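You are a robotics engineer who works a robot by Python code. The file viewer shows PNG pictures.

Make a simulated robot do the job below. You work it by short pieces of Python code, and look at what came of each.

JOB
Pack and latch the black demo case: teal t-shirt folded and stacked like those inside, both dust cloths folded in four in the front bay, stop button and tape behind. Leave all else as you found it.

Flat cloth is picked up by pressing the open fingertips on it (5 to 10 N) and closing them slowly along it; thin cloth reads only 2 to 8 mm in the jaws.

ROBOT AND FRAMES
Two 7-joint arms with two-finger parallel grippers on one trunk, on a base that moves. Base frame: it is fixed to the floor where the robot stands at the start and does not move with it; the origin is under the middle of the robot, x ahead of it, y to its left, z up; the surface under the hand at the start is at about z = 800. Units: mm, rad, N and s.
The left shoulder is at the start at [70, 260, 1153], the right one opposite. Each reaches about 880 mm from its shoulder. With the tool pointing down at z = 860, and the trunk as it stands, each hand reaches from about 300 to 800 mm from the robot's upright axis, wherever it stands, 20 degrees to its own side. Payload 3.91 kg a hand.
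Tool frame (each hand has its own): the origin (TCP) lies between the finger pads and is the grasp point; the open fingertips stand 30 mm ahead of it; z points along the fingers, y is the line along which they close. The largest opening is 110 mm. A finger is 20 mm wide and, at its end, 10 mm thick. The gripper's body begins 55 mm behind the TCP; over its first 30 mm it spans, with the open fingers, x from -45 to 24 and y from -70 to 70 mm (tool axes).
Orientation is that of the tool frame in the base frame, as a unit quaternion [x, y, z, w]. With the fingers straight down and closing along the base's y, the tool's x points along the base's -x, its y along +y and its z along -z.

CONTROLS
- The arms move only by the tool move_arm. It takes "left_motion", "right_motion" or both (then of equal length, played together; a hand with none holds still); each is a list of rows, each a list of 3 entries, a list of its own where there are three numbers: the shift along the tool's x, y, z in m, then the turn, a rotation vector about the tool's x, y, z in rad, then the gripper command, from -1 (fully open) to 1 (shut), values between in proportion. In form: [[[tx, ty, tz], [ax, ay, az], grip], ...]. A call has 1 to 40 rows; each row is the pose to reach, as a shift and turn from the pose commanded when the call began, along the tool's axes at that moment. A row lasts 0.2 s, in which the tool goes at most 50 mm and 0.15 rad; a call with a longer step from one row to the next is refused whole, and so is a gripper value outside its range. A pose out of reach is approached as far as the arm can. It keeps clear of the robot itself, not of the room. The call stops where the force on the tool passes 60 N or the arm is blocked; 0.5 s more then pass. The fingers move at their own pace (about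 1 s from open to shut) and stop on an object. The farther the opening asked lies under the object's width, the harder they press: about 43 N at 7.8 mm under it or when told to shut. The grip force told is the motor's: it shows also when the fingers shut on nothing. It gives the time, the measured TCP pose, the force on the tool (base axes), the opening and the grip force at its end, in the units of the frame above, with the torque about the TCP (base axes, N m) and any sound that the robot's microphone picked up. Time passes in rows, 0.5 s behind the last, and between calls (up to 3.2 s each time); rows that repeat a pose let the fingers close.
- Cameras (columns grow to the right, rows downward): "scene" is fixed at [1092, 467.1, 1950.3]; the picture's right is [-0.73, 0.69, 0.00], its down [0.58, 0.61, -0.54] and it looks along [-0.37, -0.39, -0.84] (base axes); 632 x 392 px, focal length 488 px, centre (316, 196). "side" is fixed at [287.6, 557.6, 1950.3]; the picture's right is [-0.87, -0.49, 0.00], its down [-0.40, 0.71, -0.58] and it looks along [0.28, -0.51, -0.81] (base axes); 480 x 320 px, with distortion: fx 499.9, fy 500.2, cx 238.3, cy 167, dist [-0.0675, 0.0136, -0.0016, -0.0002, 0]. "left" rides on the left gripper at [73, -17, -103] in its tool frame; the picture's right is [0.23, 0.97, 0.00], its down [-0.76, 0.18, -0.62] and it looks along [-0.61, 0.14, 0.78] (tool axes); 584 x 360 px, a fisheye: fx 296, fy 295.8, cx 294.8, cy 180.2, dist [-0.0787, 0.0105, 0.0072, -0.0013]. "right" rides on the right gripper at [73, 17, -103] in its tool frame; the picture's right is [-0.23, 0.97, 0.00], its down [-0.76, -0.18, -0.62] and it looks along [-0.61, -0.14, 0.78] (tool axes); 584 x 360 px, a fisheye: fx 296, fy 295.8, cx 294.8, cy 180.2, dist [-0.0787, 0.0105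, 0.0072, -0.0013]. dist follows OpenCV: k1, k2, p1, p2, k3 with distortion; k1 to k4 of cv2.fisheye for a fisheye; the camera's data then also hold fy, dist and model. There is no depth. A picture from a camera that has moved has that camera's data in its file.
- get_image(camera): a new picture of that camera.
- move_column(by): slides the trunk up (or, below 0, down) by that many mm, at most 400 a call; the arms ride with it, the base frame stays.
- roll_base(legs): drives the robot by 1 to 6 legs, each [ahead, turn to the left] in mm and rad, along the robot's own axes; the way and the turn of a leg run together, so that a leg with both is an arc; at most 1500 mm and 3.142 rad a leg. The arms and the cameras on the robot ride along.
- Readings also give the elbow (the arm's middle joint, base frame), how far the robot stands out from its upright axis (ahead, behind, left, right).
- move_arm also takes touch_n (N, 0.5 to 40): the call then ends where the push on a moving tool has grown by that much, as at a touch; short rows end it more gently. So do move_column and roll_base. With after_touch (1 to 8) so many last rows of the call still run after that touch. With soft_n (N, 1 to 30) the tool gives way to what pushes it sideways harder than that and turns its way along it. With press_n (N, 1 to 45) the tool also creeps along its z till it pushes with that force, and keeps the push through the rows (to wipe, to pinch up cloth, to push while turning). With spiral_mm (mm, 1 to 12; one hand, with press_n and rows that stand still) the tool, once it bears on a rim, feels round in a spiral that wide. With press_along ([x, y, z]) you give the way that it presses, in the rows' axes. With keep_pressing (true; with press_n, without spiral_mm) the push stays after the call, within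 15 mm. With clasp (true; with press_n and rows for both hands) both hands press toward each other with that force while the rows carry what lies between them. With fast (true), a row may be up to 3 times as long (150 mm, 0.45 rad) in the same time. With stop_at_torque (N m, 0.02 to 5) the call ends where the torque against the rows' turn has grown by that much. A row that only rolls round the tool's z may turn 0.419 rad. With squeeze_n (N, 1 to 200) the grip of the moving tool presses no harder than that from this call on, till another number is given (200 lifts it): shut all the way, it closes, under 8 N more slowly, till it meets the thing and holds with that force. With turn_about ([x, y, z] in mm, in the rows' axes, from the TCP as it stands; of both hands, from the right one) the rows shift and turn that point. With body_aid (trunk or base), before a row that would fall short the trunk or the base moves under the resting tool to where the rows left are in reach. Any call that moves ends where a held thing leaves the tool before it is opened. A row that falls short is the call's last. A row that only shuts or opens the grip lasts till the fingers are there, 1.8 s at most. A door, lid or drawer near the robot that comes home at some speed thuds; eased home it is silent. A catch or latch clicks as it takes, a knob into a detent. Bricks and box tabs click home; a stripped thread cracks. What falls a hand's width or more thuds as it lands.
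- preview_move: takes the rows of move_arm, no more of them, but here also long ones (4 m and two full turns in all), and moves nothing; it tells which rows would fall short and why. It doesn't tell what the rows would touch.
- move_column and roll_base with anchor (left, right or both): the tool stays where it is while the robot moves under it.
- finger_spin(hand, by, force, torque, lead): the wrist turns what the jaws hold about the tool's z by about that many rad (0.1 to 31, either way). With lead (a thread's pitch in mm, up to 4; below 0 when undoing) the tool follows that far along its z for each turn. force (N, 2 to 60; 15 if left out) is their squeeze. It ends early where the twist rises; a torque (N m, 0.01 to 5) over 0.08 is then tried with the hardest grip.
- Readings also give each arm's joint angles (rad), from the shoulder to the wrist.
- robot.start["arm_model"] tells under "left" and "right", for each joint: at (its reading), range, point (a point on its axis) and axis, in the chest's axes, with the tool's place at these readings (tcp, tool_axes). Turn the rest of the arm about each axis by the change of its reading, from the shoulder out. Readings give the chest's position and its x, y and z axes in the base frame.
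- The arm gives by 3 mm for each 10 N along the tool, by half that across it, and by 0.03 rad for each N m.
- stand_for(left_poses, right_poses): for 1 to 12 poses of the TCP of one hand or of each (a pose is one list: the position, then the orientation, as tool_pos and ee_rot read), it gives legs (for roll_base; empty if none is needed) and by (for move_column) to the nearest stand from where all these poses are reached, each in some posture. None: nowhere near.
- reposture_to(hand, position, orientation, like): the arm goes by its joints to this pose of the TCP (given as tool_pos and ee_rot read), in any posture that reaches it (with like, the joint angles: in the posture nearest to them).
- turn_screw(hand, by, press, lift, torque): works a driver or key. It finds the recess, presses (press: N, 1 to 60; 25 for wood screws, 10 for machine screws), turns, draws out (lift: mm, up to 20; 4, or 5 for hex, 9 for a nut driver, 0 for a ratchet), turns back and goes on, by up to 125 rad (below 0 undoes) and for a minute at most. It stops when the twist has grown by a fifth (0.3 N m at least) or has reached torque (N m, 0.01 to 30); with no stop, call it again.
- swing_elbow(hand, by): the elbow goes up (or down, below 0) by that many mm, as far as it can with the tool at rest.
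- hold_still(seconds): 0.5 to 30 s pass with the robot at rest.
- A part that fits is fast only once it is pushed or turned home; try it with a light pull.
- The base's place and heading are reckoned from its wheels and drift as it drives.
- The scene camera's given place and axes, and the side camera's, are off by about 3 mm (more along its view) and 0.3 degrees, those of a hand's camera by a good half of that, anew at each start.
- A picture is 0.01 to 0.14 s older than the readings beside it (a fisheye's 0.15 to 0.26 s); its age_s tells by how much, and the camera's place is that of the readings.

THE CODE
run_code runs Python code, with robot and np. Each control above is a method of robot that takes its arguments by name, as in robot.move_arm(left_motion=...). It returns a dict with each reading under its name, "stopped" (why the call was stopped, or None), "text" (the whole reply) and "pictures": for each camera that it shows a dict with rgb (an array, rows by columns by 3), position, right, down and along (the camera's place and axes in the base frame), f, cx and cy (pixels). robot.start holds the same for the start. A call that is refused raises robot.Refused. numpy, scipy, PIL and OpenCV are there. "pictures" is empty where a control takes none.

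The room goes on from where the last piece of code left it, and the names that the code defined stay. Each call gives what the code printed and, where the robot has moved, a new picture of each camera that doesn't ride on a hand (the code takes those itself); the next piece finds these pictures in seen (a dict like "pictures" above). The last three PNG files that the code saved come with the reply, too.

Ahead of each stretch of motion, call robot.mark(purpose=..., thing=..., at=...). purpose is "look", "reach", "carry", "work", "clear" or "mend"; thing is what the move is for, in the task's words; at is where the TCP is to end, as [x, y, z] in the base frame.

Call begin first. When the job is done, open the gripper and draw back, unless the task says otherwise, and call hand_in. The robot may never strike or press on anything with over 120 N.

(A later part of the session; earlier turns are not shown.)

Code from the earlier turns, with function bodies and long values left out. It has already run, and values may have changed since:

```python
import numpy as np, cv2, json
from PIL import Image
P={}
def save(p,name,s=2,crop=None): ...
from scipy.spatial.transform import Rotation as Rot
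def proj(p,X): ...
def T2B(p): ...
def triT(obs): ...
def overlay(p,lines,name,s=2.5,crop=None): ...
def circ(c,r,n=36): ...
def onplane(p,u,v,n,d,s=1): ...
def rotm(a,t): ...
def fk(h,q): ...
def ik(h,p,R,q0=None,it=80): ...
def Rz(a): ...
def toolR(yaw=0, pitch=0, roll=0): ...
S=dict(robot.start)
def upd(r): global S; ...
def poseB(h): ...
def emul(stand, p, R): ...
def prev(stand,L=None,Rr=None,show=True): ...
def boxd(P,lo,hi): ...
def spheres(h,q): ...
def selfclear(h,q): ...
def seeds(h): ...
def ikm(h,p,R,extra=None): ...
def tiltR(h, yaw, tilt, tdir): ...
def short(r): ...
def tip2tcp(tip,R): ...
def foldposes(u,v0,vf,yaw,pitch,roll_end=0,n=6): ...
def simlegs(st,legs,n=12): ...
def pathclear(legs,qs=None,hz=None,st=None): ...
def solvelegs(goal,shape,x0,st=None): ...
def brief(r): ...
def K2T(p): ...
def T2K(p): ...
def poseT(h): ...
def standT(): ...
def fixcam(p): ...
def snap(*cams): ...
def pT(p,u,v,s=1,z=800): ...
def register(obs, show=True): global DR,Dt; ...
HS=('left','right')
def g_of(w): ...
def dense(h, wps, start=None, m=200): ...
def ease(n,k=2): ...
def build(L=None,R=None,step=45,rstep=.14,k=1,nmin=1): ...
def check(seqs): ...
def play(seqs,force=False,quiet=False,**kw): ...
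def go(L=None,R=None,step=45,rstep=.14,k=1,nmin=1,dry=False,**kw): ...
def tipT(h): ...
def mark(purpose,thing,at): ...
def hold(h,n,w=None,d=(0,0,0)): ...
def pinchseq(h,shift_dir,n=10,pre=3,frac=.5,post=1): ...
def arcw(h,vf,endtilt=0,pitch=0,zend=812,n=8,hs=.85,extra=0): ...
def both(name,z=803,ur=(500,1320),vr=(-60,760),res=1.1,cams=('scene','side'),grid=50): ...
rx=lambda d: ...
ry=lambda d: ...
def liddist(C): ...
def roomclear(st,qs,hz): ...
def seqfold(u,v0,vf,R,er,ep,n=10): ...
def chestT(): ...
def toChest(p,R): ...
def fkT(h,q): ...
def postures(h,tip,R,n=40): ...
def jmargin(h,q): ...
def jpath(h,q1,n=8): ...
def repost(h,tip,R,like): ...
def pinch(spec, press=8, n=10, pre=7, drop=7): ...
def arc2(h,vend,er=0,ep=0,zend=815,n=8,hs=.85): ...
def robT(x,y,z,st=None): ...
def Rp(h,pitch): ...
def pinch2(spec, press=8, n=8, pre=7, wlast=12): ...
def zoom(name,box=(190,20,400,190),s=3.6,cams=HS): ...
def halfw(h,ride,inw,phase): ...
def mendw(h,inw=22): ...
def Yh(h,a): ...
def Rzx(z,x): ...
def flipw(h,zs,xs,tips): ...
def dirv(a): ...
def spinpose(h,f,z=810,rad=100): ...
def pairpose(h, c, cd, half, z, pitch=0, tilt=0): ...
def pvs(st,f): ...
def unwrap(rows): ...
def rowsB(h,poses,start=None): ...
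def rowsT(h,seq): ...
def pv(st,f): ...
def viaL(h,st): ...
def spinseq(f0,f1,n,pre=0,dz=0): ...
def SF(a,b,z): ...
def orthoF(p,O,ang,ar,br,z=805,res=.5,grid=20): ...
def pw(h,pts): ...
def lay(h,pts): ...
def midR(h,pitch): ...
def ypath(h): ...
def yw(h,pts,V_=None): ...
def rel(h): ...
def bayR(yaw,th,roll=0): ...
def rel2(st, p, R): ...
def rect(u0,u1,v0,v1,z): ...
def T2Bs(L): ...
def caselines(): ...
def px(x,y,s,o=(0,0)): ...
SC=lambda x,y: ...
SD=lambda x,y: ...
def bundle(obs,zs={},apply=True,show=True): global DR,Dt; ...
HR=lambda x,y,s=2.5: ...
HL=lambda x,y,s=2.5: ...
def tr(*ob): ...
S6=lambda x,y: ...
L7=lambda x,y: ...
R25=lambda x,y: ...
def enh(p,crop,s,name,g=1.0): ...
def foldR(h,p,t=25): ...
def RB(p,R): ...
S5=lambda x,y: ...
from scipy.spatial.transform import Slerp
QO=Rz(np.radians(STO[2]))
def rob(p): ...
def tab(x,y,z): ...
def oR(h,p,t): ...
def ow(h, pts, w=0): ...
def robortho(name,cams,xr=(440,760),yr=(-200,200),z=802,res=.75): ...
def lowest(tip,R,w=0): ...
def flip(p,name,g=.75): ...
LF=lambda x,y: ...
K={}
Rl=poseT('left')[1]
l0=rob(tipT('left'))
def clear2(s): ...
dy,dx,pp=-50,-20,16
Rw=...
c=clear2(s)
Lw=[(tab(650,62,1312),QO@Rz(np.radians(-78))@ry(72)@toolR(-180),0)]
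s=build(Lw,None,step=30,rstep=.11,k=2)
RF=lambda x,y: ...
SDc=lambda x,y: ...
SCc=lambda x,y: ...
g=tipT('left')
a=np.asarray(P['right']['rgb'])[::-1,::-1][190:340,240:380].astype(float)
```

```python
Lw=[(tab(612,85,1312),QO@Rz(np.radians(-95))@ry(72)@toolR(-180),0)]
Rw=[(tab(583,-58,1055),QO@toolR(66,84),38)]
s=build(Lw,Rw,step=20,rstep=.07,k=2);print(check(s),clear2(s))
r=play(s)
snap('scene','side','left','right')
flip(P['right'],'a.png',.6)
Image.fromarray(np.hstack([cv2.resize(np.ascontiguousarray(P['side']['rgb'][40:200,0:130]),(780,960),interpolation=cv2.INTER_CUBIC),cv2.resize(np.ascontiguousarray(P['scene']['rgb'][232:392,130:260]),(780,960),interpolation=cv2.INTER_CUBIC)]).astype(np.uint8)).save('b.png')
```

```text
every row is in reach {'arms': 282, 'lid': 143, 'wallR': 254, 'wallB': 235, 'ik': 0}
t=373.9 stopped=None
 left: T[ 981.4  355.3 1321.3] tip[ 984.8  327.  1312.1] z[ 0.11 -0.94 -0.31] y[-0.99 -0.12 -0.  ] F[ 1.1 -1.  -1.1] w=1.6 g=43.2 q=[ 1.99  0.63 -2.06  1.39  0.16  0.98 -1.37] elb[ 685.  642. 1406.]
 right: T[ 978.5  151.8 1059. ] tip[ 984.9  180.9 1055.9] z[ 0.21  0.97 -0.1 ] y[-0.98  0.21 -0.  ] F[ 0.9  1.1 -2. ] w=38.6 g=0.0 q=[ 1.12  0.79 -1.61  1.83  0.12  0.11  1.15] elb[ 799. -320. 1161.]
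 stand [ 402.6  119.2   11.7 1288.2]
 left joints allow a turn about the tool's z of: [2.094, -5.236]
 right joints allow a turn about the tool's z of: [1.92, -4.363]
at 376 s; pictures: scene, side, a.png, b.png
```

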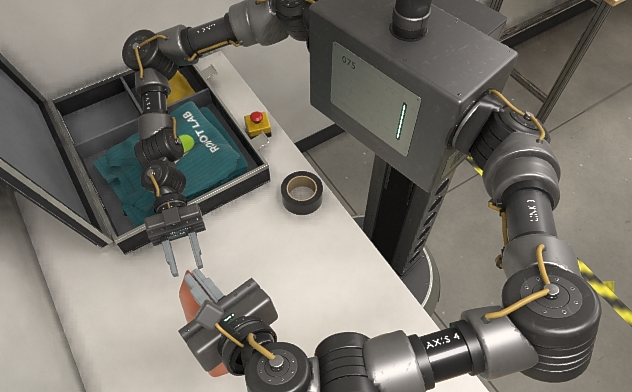

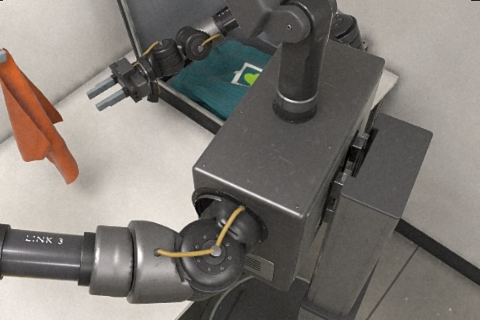

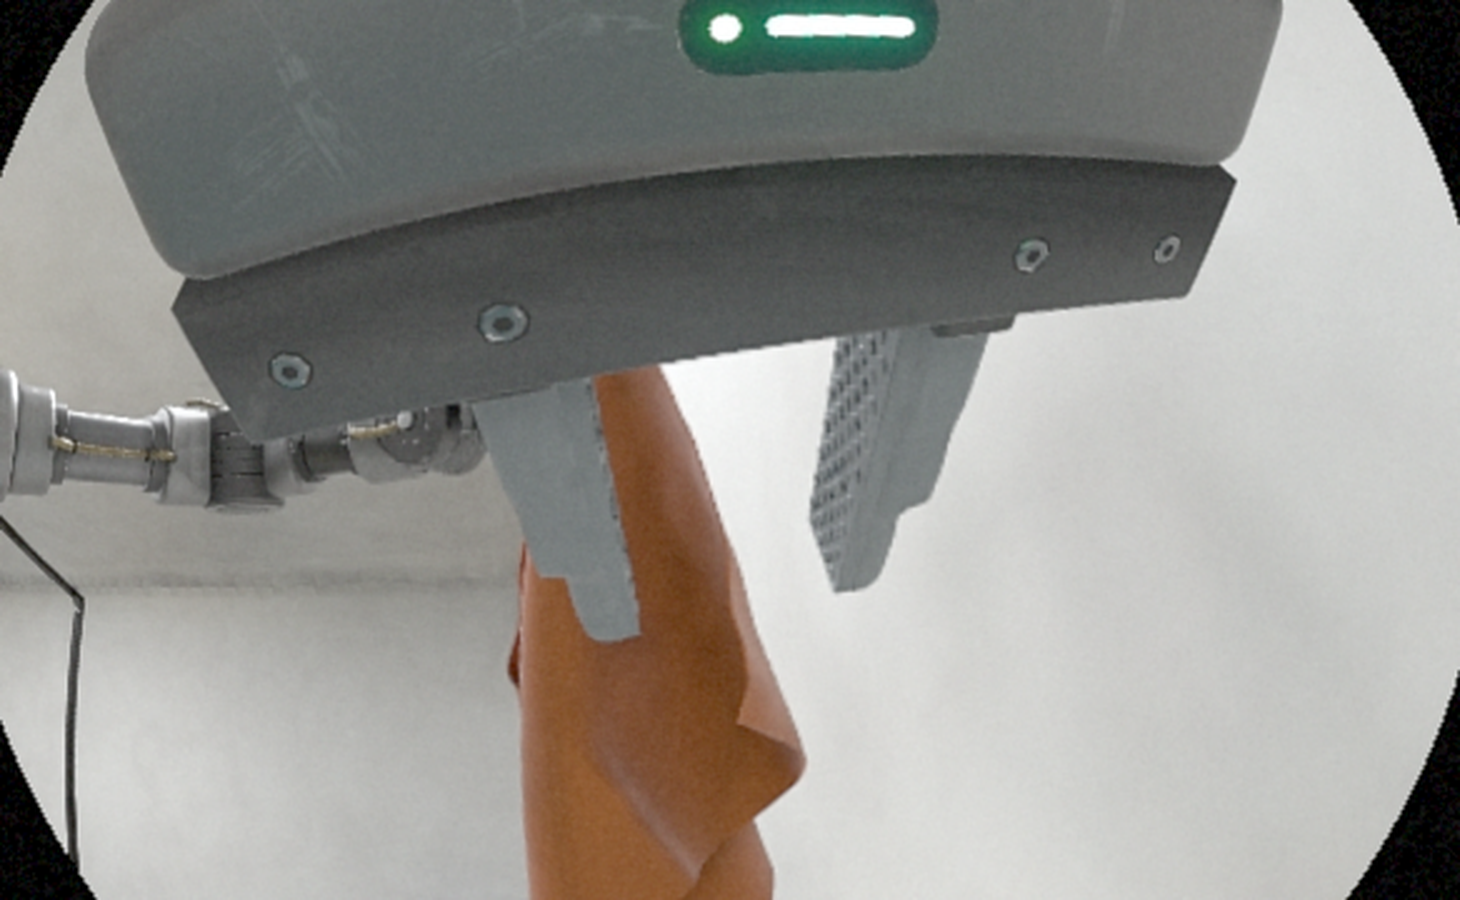

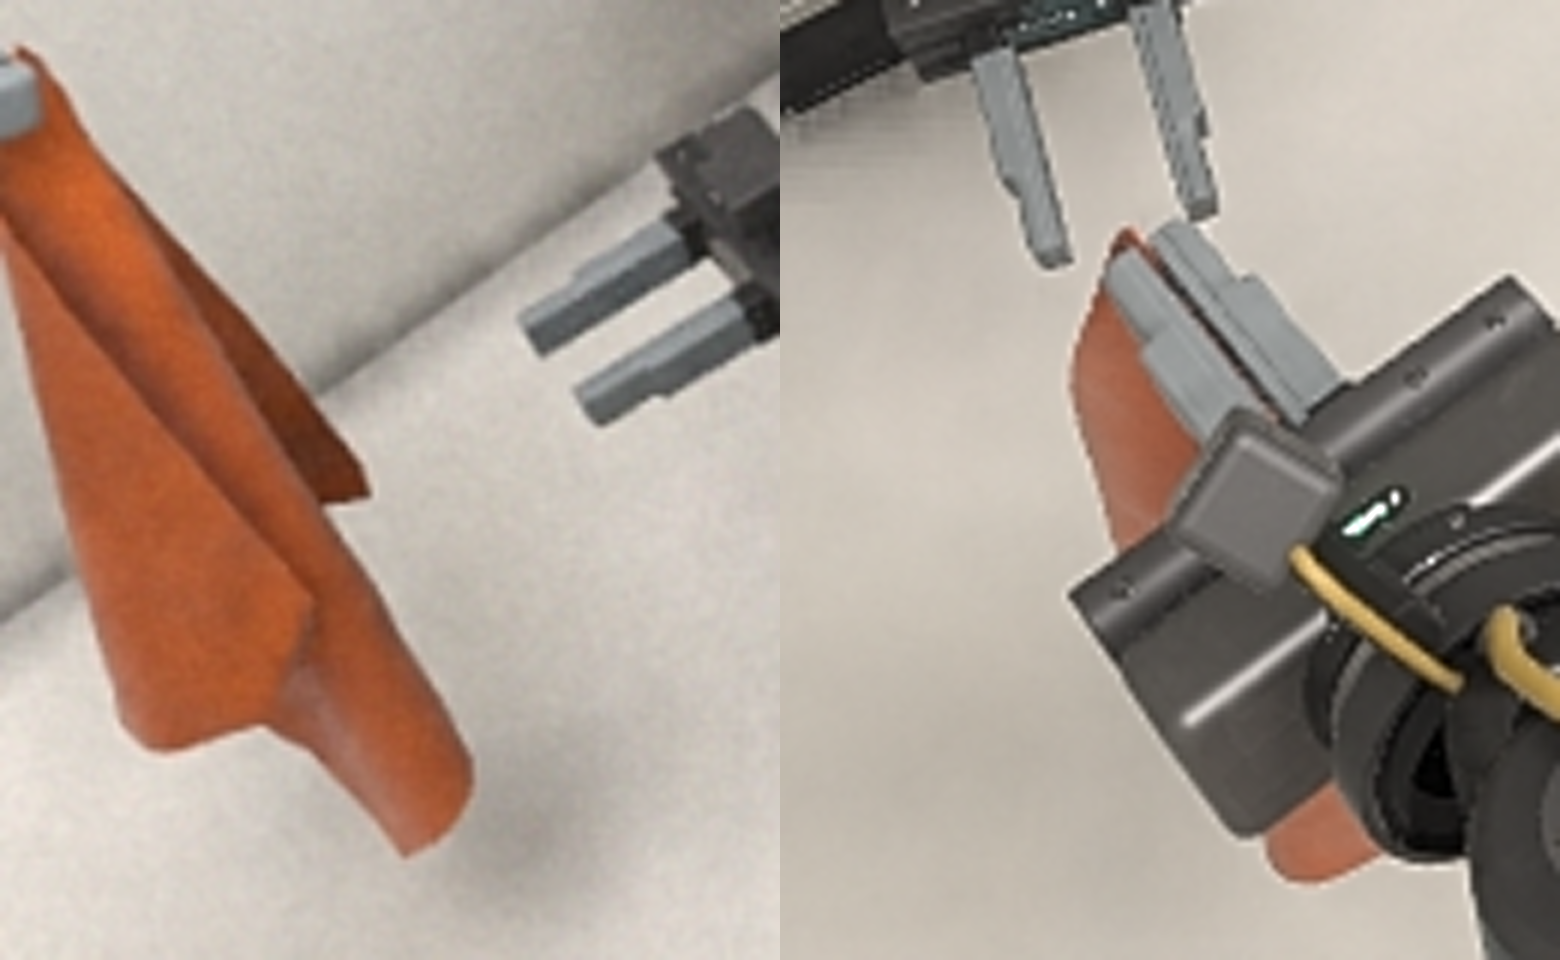

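```python
pr,Rr=poseT('right');tipr=tipT('right')
f=[tipr+s_*(38.6/2+5)*Rr[:,1] for s_ in(1,-1)]
pf=np.array([((proj(P['side'],T2B(x))-[0,40]+.5)*6-.5) for x in f]);print(pf.round())
off=pf.mean(0)-np.array([(531,338),(588,408)]).mean(0);print(off)
SDc=lambda x,y:(P['side'],px(x+off[0],y+off[1],6,(0,40)))
for nm,ob in {'K2':[RF(738,722),SDc(371,495)],'edge':[RF(747,680),SDc(360,460)],'bot':[RF(775,738),SDc(325,503)]}.items():
    X,e=tr(*ob);K[nm]=X;print(nm,rob(X).round(),e,'tool',(Rr.T@(X-tipr)).round(1),round(np.linalg.norm(X-tipT('left'))))
```

```text
[[600. 399.]
 [544. 329.]]
[12.40338175 -9.09723532]
K2 [ 623.   20. 1039.] [0.0, 0.0] tool [ 8.  -4.6 89.3] 281
edge [ 628.   16. 1052.] [0.7, 0.7] tool [ -4.6 -11.   85.5] 270
bot [ 641.   30. 1034.] [0.3, 0.3] tool [ 11.6 -16.8 105.8] 285
at 376 s; pictures: none, as the robot has not moved
```

```python
Rg2=QO@toolR(42,88);zg=Rg2[:,2];yg=Rg2[:,1]
tg=K['K2']+23*zg+np.array([0,0,14])-4*yg
Rw=[(tg-62*zg-6*yg,QO@toolR(47,87),36),(tg-35*zg,Rg2,34),(tg,Rg2,34)]
r=go(None,Rw,step=18,rstep=.1,k=1)
snap('scene','side','left','right')
flip(P['right'],'a.png',.6)
enh(P['side'],(0,70,130,190),7,'b.png',.6)
```

```text
t=379.0 stopped=None
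 left: T[ 981.8  355.2 1320.9] tip[ 985.1  326.8 1311.7] z[ 0.11 -0.94 -0.31] y[-0.99 -0.12 -0.  ] F[ 1.1 -0.8 -1. ] w=1.6 g=43.1 q=[ 1.99  0.63 -2.06  1.4   0.16  0.98 -1.37] elb[ 685.  642. 1406.]
 right: T[1007.7  258.2 1052.9] tip[1025.3  282.5 1051.7] z[ 0.59  0.81 -0.04] y[-0.81  0.59  0.  ] F[ 0.8  1.4 -1.9] w=35.4 g=0.0 q=[ 0.98  0.45 -1.55  1.74  0.4  -0.44  0.97] elb[ 817. -205. 1092.]
 stand [ 402.8  119.6   11.7 1289.1]
 right joints allow a turn about the tool's z of: [2.793, -4.363]
at 380 s; pictures: scene, side, a.png, b.png
```

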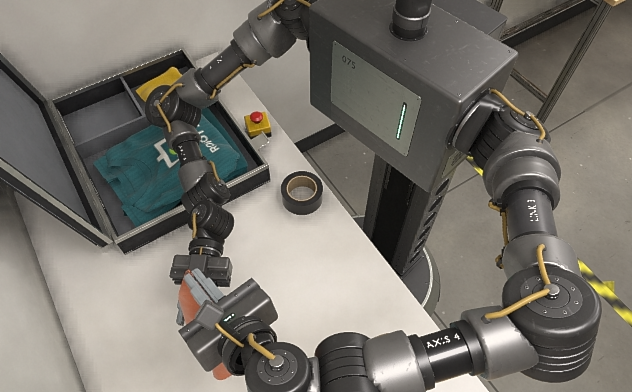

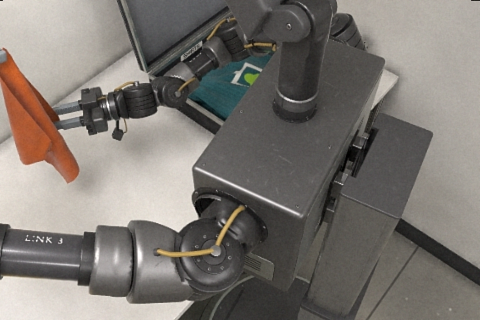

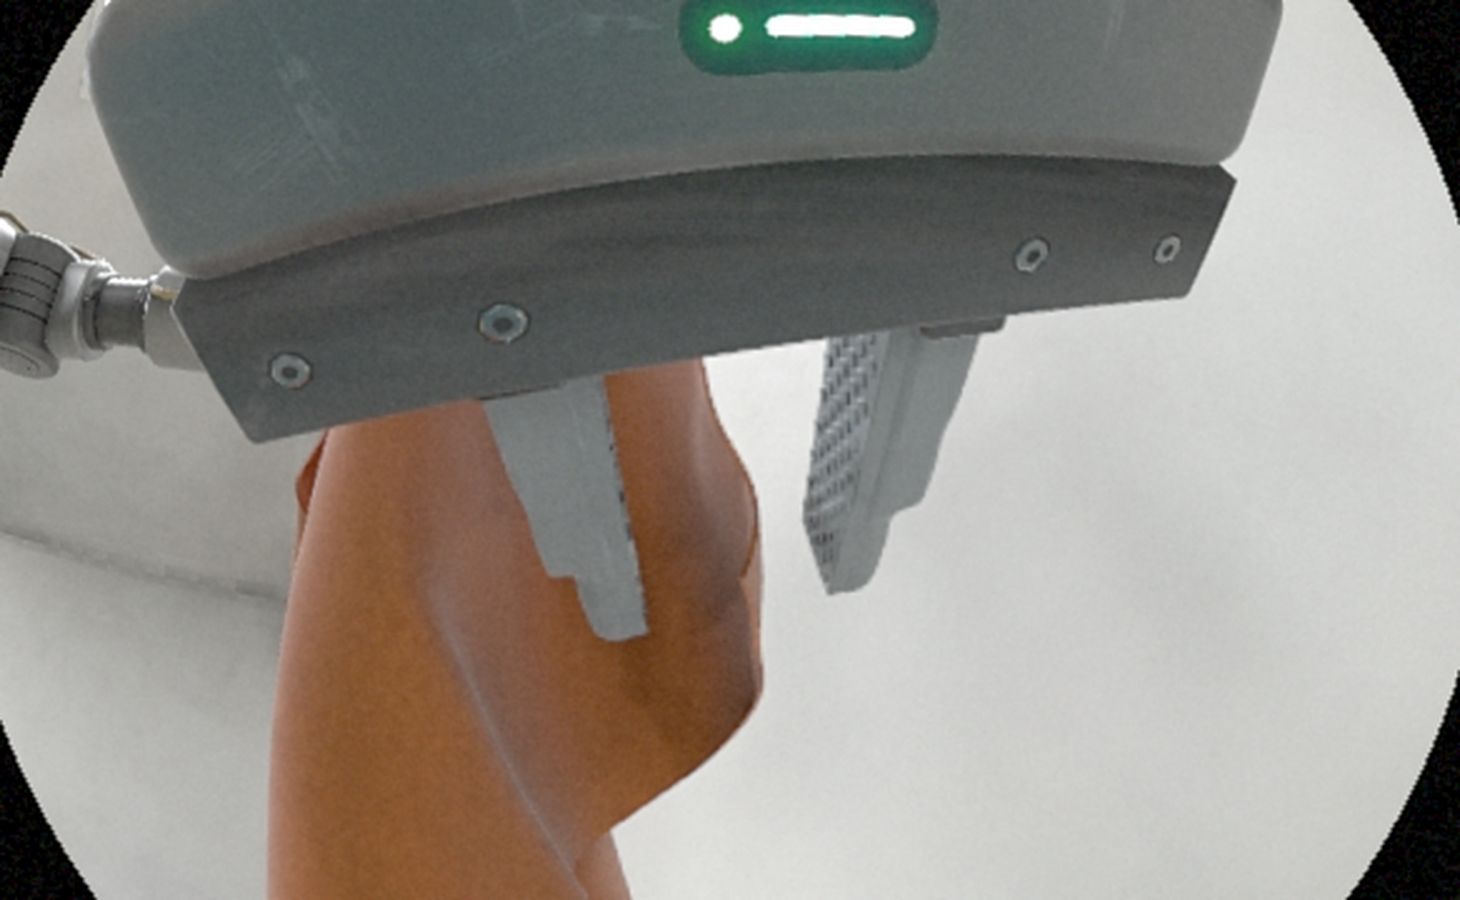

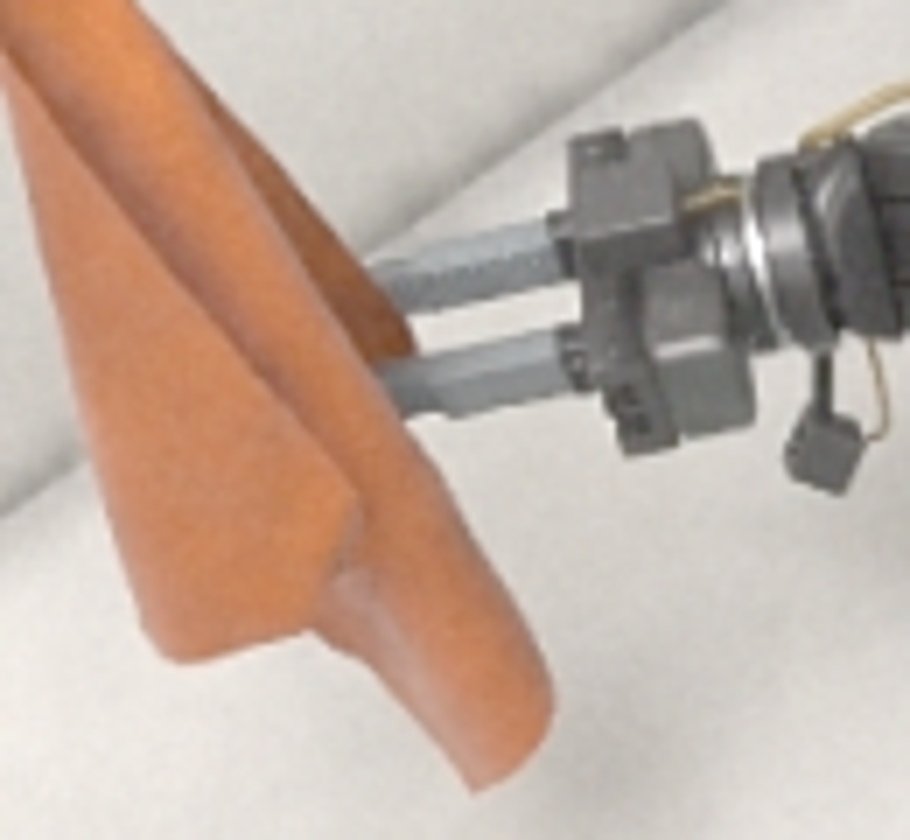

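```python
pr,Rr=poseT('right')
r=play({'right':[(pr-1*Rr[:,1],Rr,0)]*2})
def oL(p,t): return QO@ry(p)@Rz(np.radians(-90))@ry(t)@toolR(-180)
l0,r0=tipT('left'),tipT('right');m0=(l0+r0)/2;d0=l0-r0;print(np.linalg.norm(d0));DD=264
m1=tab(560,0,1135);d1=QO@np.array([0,DD,10.])
ax=np.cross(d0,d1);ang=np.arccos(d0@d1/np.linalg.norm(d0)/np.linalg.norm(d1));ax/=np.linalg.norm(ax)
sl={h:Slerp([0,1],Rot.from_matrix([poseT(h)[1],R])) for h,R in (('left',oL(6,50)),('right',oR('right',6,5)))}
Lw=[];Rw=[]
for t in np.linspace(0,1,9)[1:]:
    d=Rot.from_rotvec(ax*ang*t).apply(d0);d*=DD/np.linalg.norm(d);m=m0+(m1-m0)*t
    Lw.append((m+d/2,sl['left'](t).as_matrix(),0,10));Rw.append((m-d/2,sl['right'](t).as_matrix(),0,10))
s=build(Lw,Rw,step=28,rstep=.11,k=2);print(check(s),clear2(s))
L2=[(tab(520,132,1090),oL(4,48),0),(tab(675,132,945),oL(0,42),0),(tab(590,132,865),oL(20,38),0),(tab(535,132,822),oL(32,34),0)]
R2=[(tab(520,-132,1084),oR('right',4,5),0),(tab(675,-132,936),oR('right',0,5),0),(tab(590,-132,862),oR('right',22,5),0),(tab(545,-132,821),oR('right',36,5),0)]
print(check(build(Lw+L2,Rw+R2,step=40)))
snap('right');flip(P['right'],'a.png',.6)
```

```text
t=380.3 stopped=None
 left: T[ 981.7  354.9 1321. ] tip[ 985.1  326.6 1311.8] z[ 0.11 -0.94 -0.31] y[-0.99 -0.12 -0.  ] F[ 1.1 -0.9 -1. ] w=1.6 g=42.9 q=[ 1.99  0.63 -2.06  1.4   0.16  0.98 -1.37] elb[ 685.  642. 1406.]
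 right: T[1008.2  257.9 1052.2] tip[1025.8  282.2 1051. ] z[ 0.59  0.81 -0.04] y[-0.81  0.59  0.  ] F[ 0.8  1.5 -1.8] w=1.9 g=39.3 q=[ 0.98  0.45 -1.55  1.74  0.4  -0.44  0.97] elb[ 817. -205. 1092.]
 stand [ 402.7  119.2   11.7 1289.1]
 right joints allow a turn about the tool's z of: [2.793, -4.363]
267.60986377567673
every row is in reach {'arms': 229, 'lid': 173, 'wallR': 321, 'wallB': 241, 'ik': 0}
every row is in reach
at 381 s; pictures: scene, side, a.png
```

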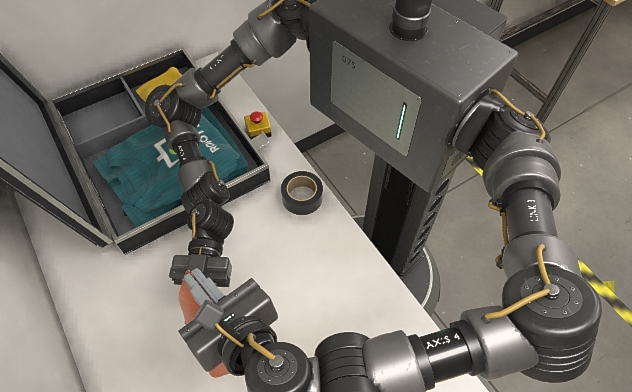

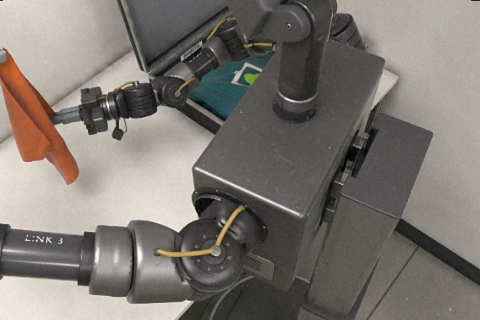

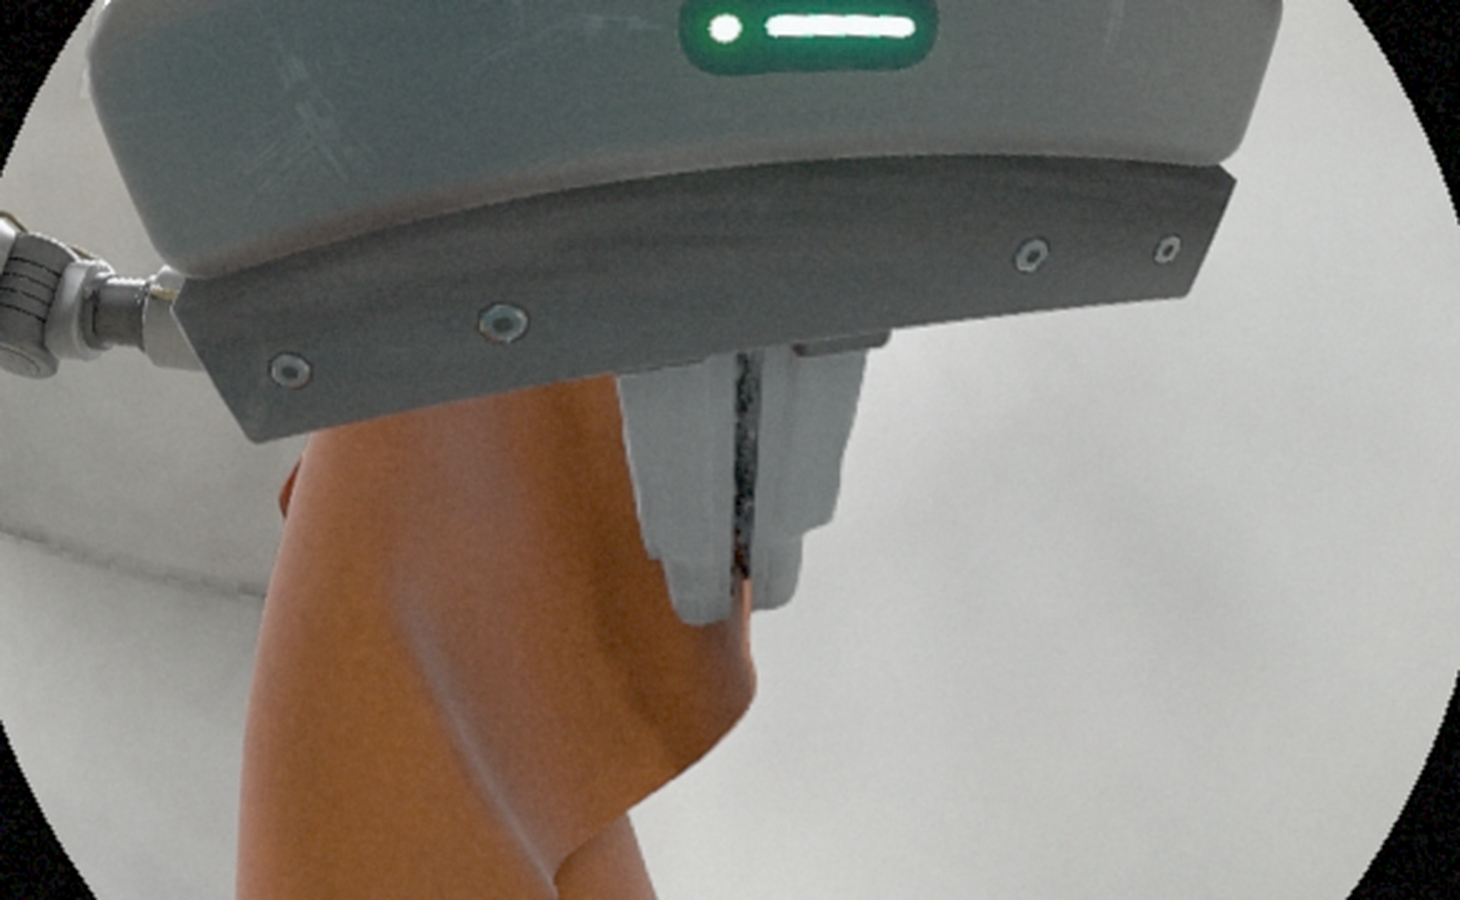

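```python
mark('mend','orange dust cloth',m1+[0,0,25])
r=play(s)
snap('scene','side','left','right')
Image.fromarray(np.vstack([np.hstack([P['left']['rgb'],P['right']['rgb']]).astype(np.uint8)])).resize((1752,540),Image.LANCZOS).save('a.png')
enh(P['side'],(0,40,170,230),5,'b.png',.7)
```

```text
t=385.1 stopped=None
 left: T[ 917.7  383.6 1159.1] tip[ 924.2  361.5 1139.9] z[ 0.22 -0.74 -0.64] y[-0.98 -0.19 -0.1 ] F[ 0.9 -3.7 -0.5] w=1.6 g=42.6 q=[ 2.01  0.75 -2.17  1.8  -0.31  0.53 -1.84] elb[ 652.  677. 1397.]
 right: T[ 975.   100.8 1159.4] tip[ 977.7  103.9 1129.7] z[ 0.09  0.1  -0.99] y[-0.97 -0.2  -0.11] F[-1.1  3.7 -0.1] w=1.9 g=43.2 q=[ 2.06  0.34 -1.91  1.69 -1.23  0.35  1.36] elb[ 845. -162. 1451.]
 stand [ 402.8  119.5   11.7 1288. ]
 left joints allow a turn about the tool's z of: [1.222, -5.061]
 right joints allow a turn about the tool's z of: [1.571, -4.538]
at 387 s; pictures: scene, side, a.png, b.png
```

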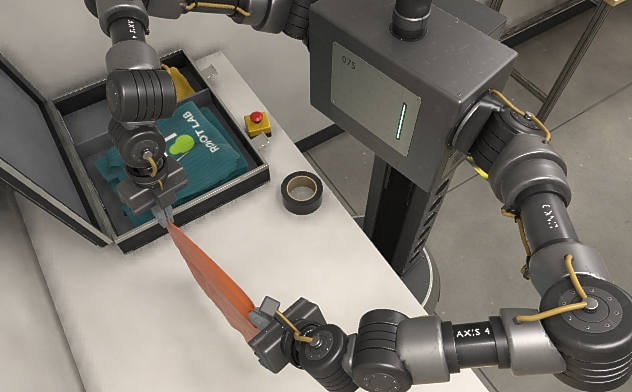

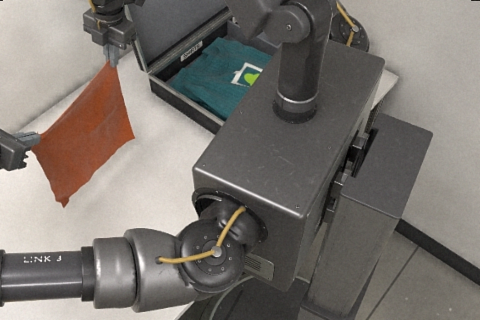

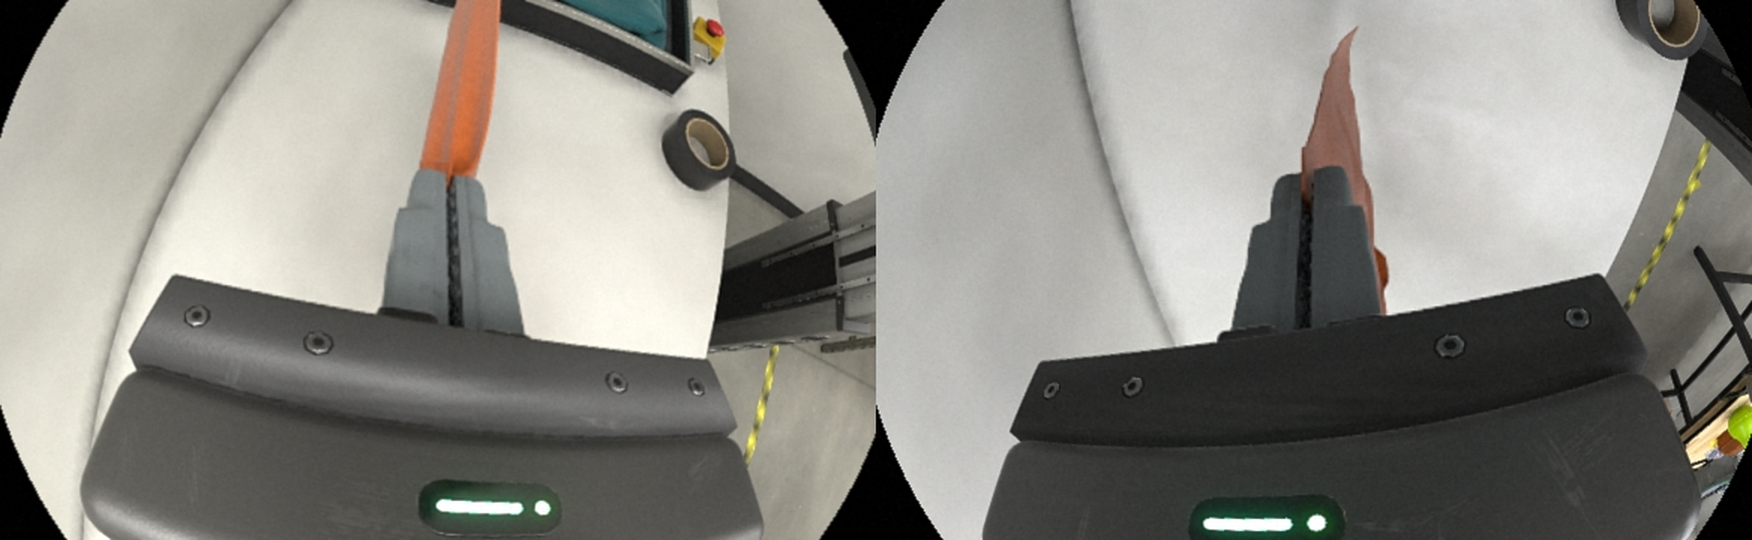

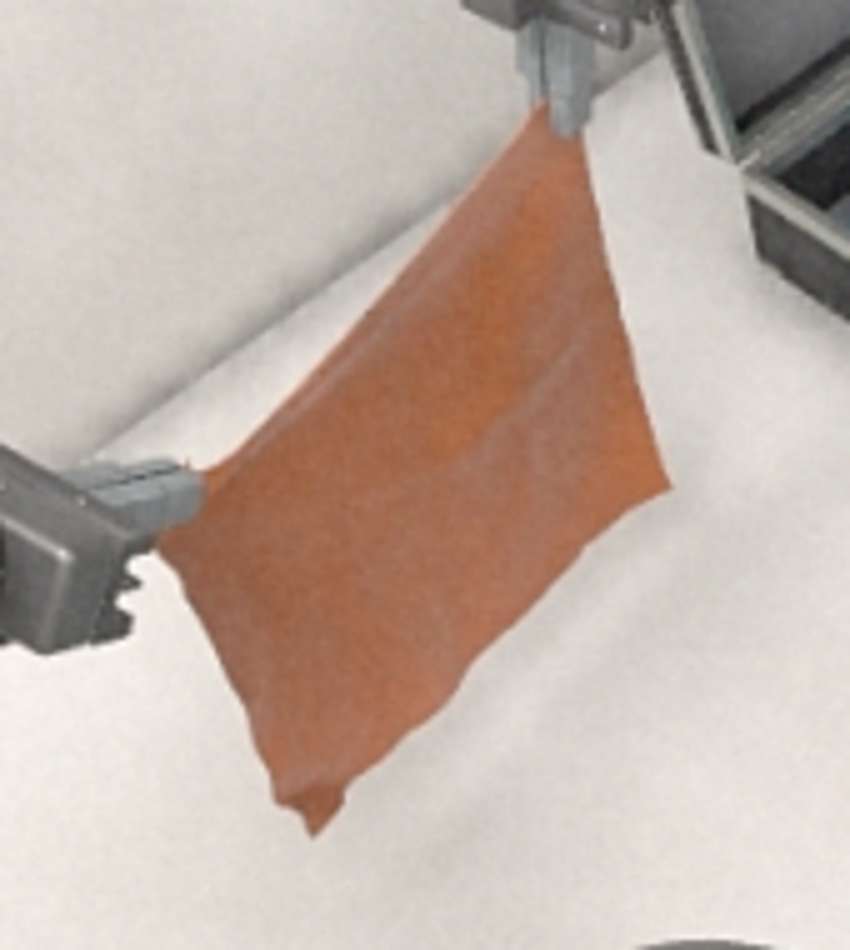

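```python
YL,YR=126,-132
L2=[(tab(524,YL,1108),oL(5,48),0),(tab(521,YL,1094),oL(4,47),0),(tab(546,YL,1068),oL(2,46),0),(tab(612,YL,1010),oL(0,44),0),(tab(680,YL,946),oL(0,42),0)]
R2=[(tab(524,YR,1098),oR('right',5,5),0),(tab(521,YR,1084),oR('right',4,5),0),(tab(546,YR,1058),oR('right',2,5),0),(tab(612,YR,1000),oR('right',0,5),0),(tab(680,YR,936),oR('right',0,5),0)]
mark('work','orange dust cloth',tab(545,0,845))
r=go(L2,R2,step=22,k=2)
snap('scene','side','left','right')
Image.fromarray(np.vstack([np.hstack([P['left']['rgb'],P['right']['rgb']]).astype(np.uint8)])).resize((1752,540),Image.LANCZOS).save('a.png')
robortho('b.png',('left','right','side'))
```

```text
t=390.9 stopped=None
 left: T[1037.7  401.9  968.2] tip[1041.8  382.2  946. ] z[ 0.13 -0.66 -0.74] y[-0.98 -0.21  0.  ] F[ 0.7 -2.3 -0.7] w=1.6 g=42.9 q=[ 1.57  0.35 -2.22  0.97 -0.31  0.82 -2.01] elb[ 762.  561. 1270.]
 right: T[1095.4  126.4  966.6] tip[1095.   129.1  936.7] z[-0.01  0.09 -1.  ] y[-0.98 -0.2  -0.  ] F[-0.8  2.  -0.1] w=1.9 g=43.1 q=[ 1.63 -0.   -2.24  0.74 -1.04  0.58  0.88] elb[ 875.  -31. 1294.]
 stand [ 402.6  119.3   11.7 1289.2]
 left joints allow a turn about the tool's z of: [1.222, -5.934]
 right joints allow a turn about the tool's z of: [2.618, -4.189]
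at 391 s; pictures: scene, side, a.png, b.png
```

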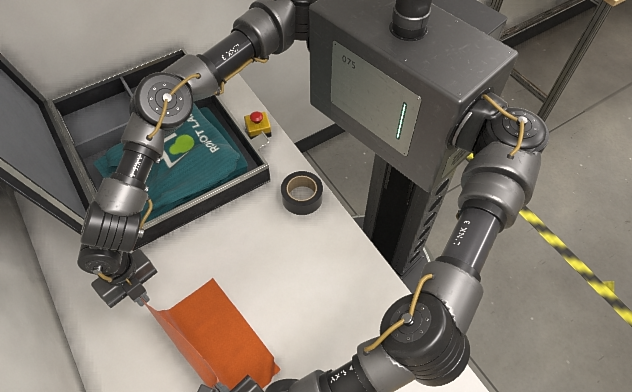

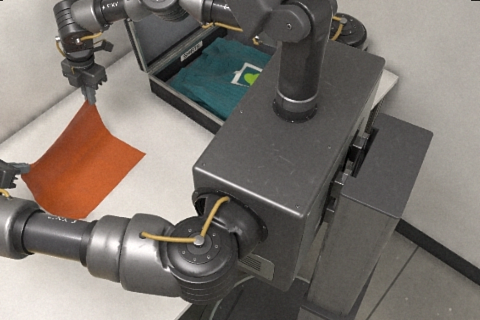

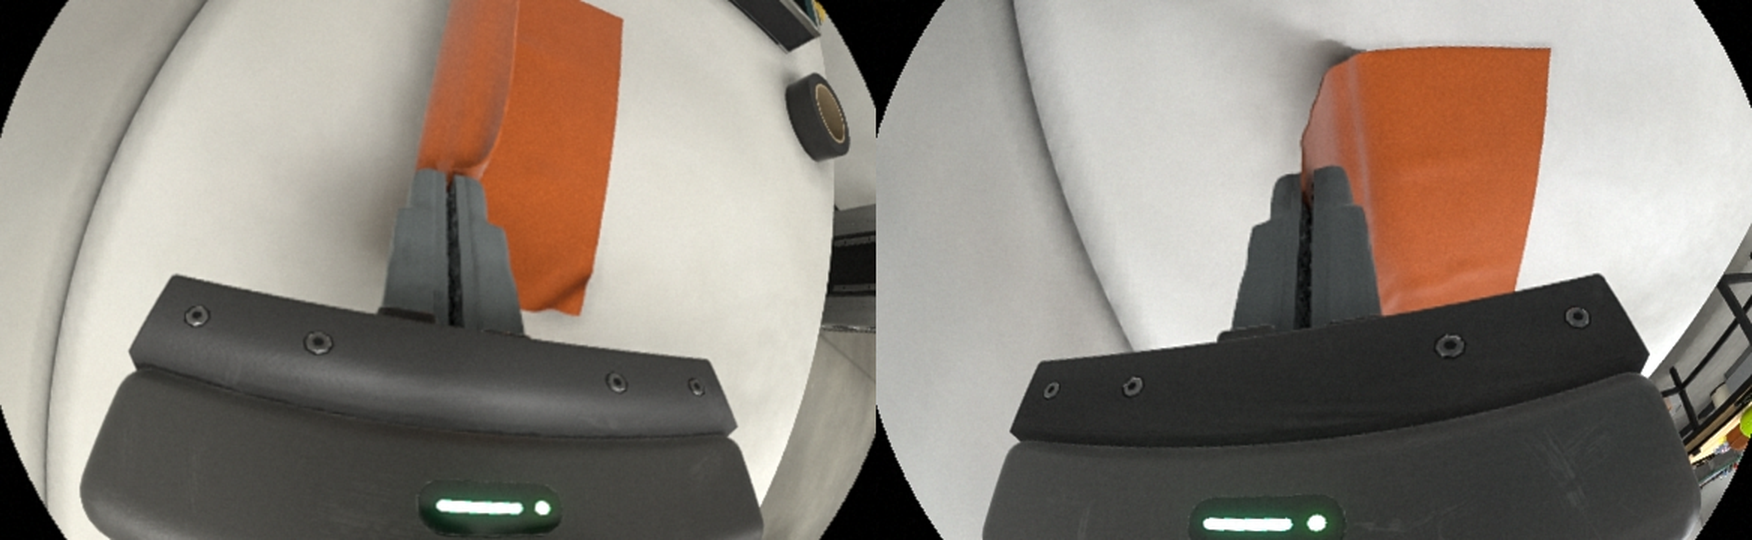

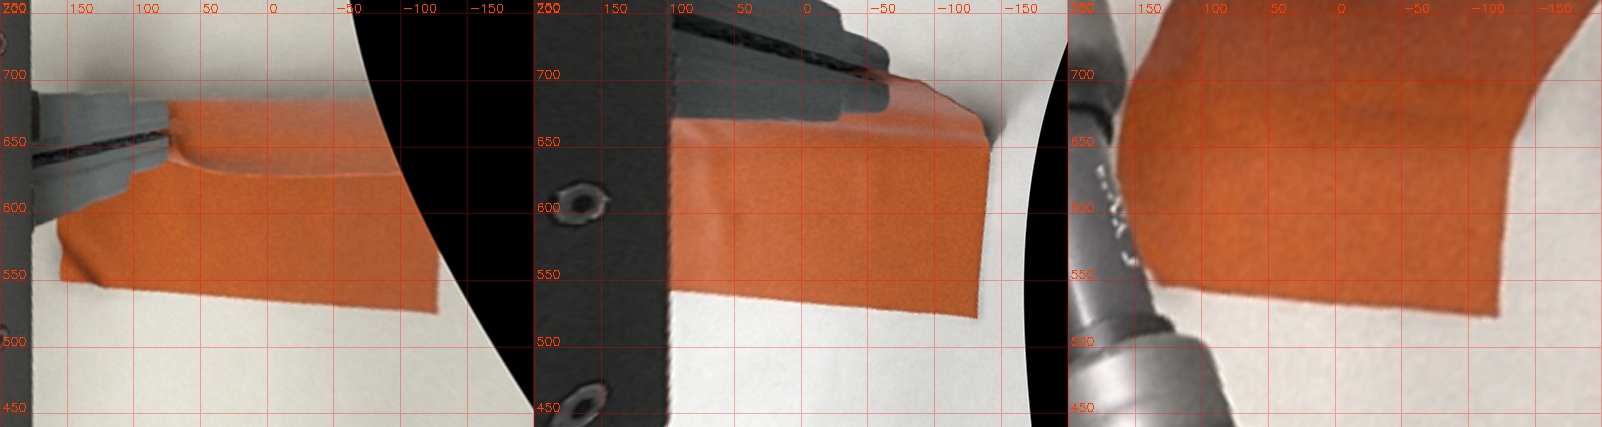

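```python
Lw=[(tab(660,129,912),oL(8,41),0),(tab(618,134,866),oL(20,38),0),(tab(584,137,833),oL(29,35),0),(tab(575,138,822),oL(31,33),0)]
Rw=[(tab(646,-127,910),oR('right',10,5),0),(tab(594,-121,864),oR('right',22,5),0),(tab(555,-117,831),oR('right',33,5),0),(tab(545,-116,820),oR('right',36,5),0)]
print(lowest(*Lw[-1][:2],30),lowest(*Rw[-1][:2],30))
r=go(Lw,Rw,step=18,k=2)
snap('scene','side','left','right')
Image.fromarray(np.vstack([np.hstack([P['left']['rgb'],P['right']['rgb']]).astype(np.uint8)])).resize((1752,540),Image.LANCZOS).save('a.png')
robortho('b.png',('left','scene','side'))
```

```text
804.5 804.6
t=394.8 stopped=None
 left: T[921.4 384.1 843.8] tip[937.3 370.9 822.1] z[ 0.53 -0.44 -0.72] y[-0.84 -0.17 -0.51] F[ 0.1 -2.2 -0.3] w=1.6 g=42.8 q=[ 1.33  0.62 -2.19  1.66 -0.03 -0.26 -2.51] elb[ 694.  643. 1195.]
 right: T[943.1 108.9 844.6] tip[959.5 115.  820.3] z[ 0.55  0.2  -0.81] y[-0.8  -0.17 -0.58] F[-0.5  2.9 -0.6] w=1.9 g=43.3 q=[ 1.38  0.31 -2.16  1.82 -0.72 -0.91  1.28] elb[ 873. -150. 1203.]
 stand [ 402.8  119.1   11.7 1288.5]
 left joints allow a turn about the tool's z of: [0.524, -6.283]
 right joints allow a turn about the tool's z of: [5.061, -4.538]
at 395 s; pictures: scene, side, a.png, b.png
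```

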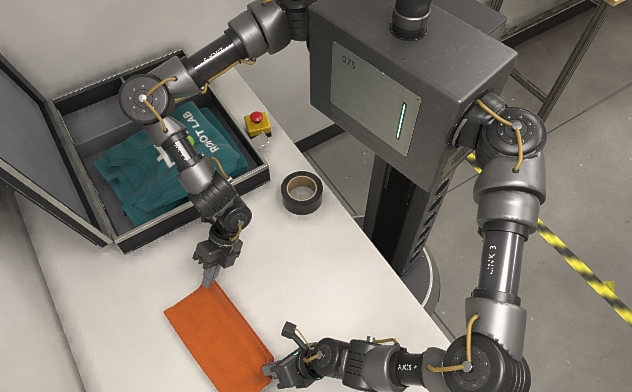

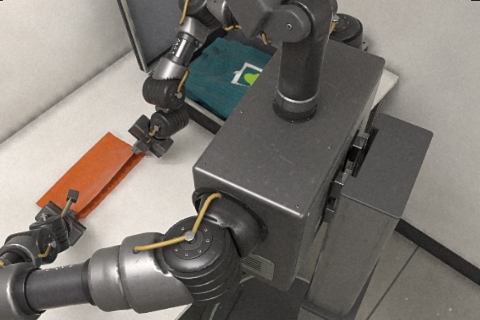

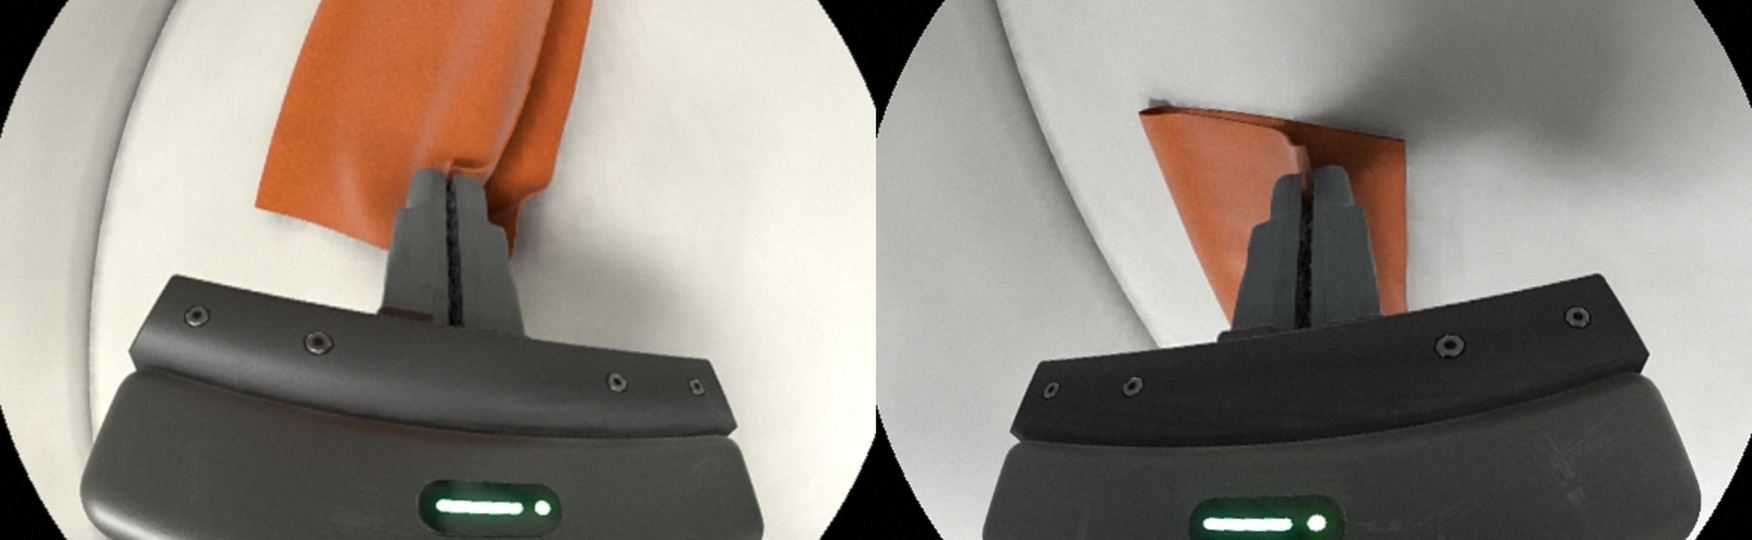

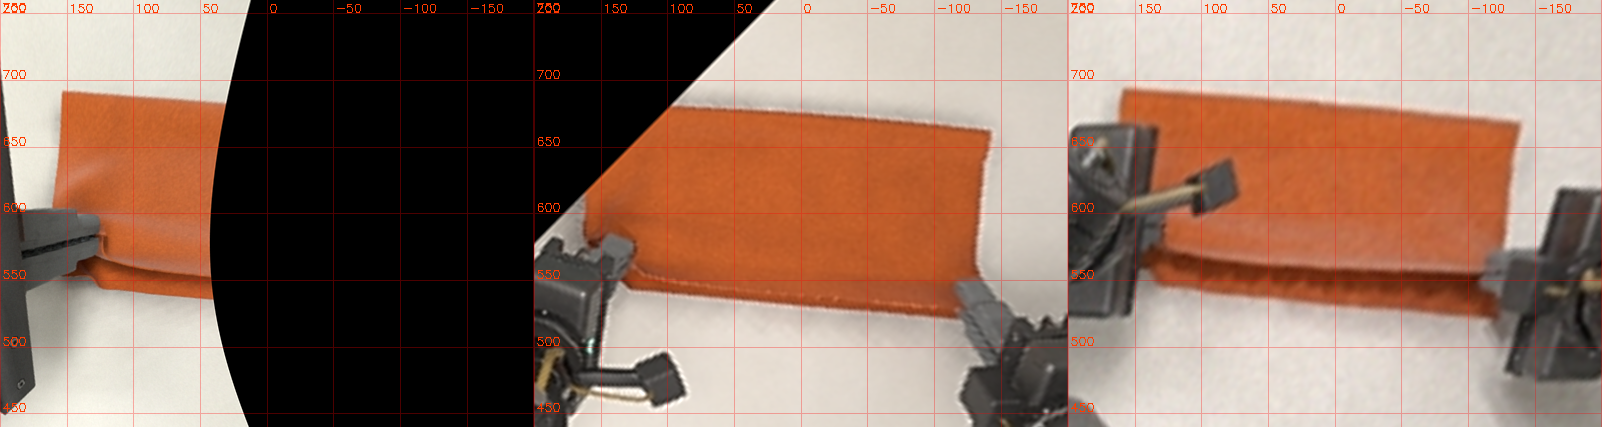

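```python
Lw=[(tab(566,138,822),oL(31,33),0,30),(tab(563,140,826),oL(31,33),28,55),(tab(547,168,848),oL(30,30),44,50),(tab(525,200,905),oL(25,22),46,70),(tab(450,300,1000),oL(10,5),46,220)]
Rw=[(tab(539,-115,820),oR('right',36,5),0,30),(tab(537,-117,825),oR('right',36,5),28,55),(tab(524,-144,842),oR('right',34,5),44,50),(tab(532,-140,900),QO@ry(22)@toolR(105),48,70),(tab(600,5,925),QO@toolR(175),50,220)]
mark('clear','orange dust cloth',tab(600,5,955))
r=go(Lw,Rw,step=30)
snap('scene','side','left','right')
Image.fromarray(np.vstack([np.hstack([P['left']['rgb'],P['right']['rgb']]).astype(np.uint8)])).resize((1752,540),Image.LANCZOS).save('a.png')
robortho('b.png',('right','scene','side'))
```

```text
t=399.1 stopped=None
 left: T[ 775.3  506.  1028.3] tip[781.  504.6 998.9] z[ 0.19 -0.05 -0.98] y[-0.96 -0.2  -0.18] F[-0.  -0.4 -0.2] w=45.6 g=0.0 q=[ 1.95  0.87 -2.13  2.26 -1.09 -0.13 -1.82] elb[ 626.  706. 1372.]
 right: T[987.8 246.5 954.4] tip[988.  246.4 924.4] z[ 0. -0. -1.] y[ 0.12 -0.99  0.  ] F[-0.2 -0.   0. ] w=48.1 g=0.0 q=[ 1.66 -0.22 -2.21  0.96 -1.06  0.43 -0.22] elb[ 847.   46. 1306.]
 stand [ 402.7  119.    11.7 1289.4]
 left joints allow a turn about the tool's z of: [1.047, -4.712]
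 right joints allow a turn about the tool's z of: [3.491, -2.967]
at 399 s; pictures: scene, side, a.png, b.png
```

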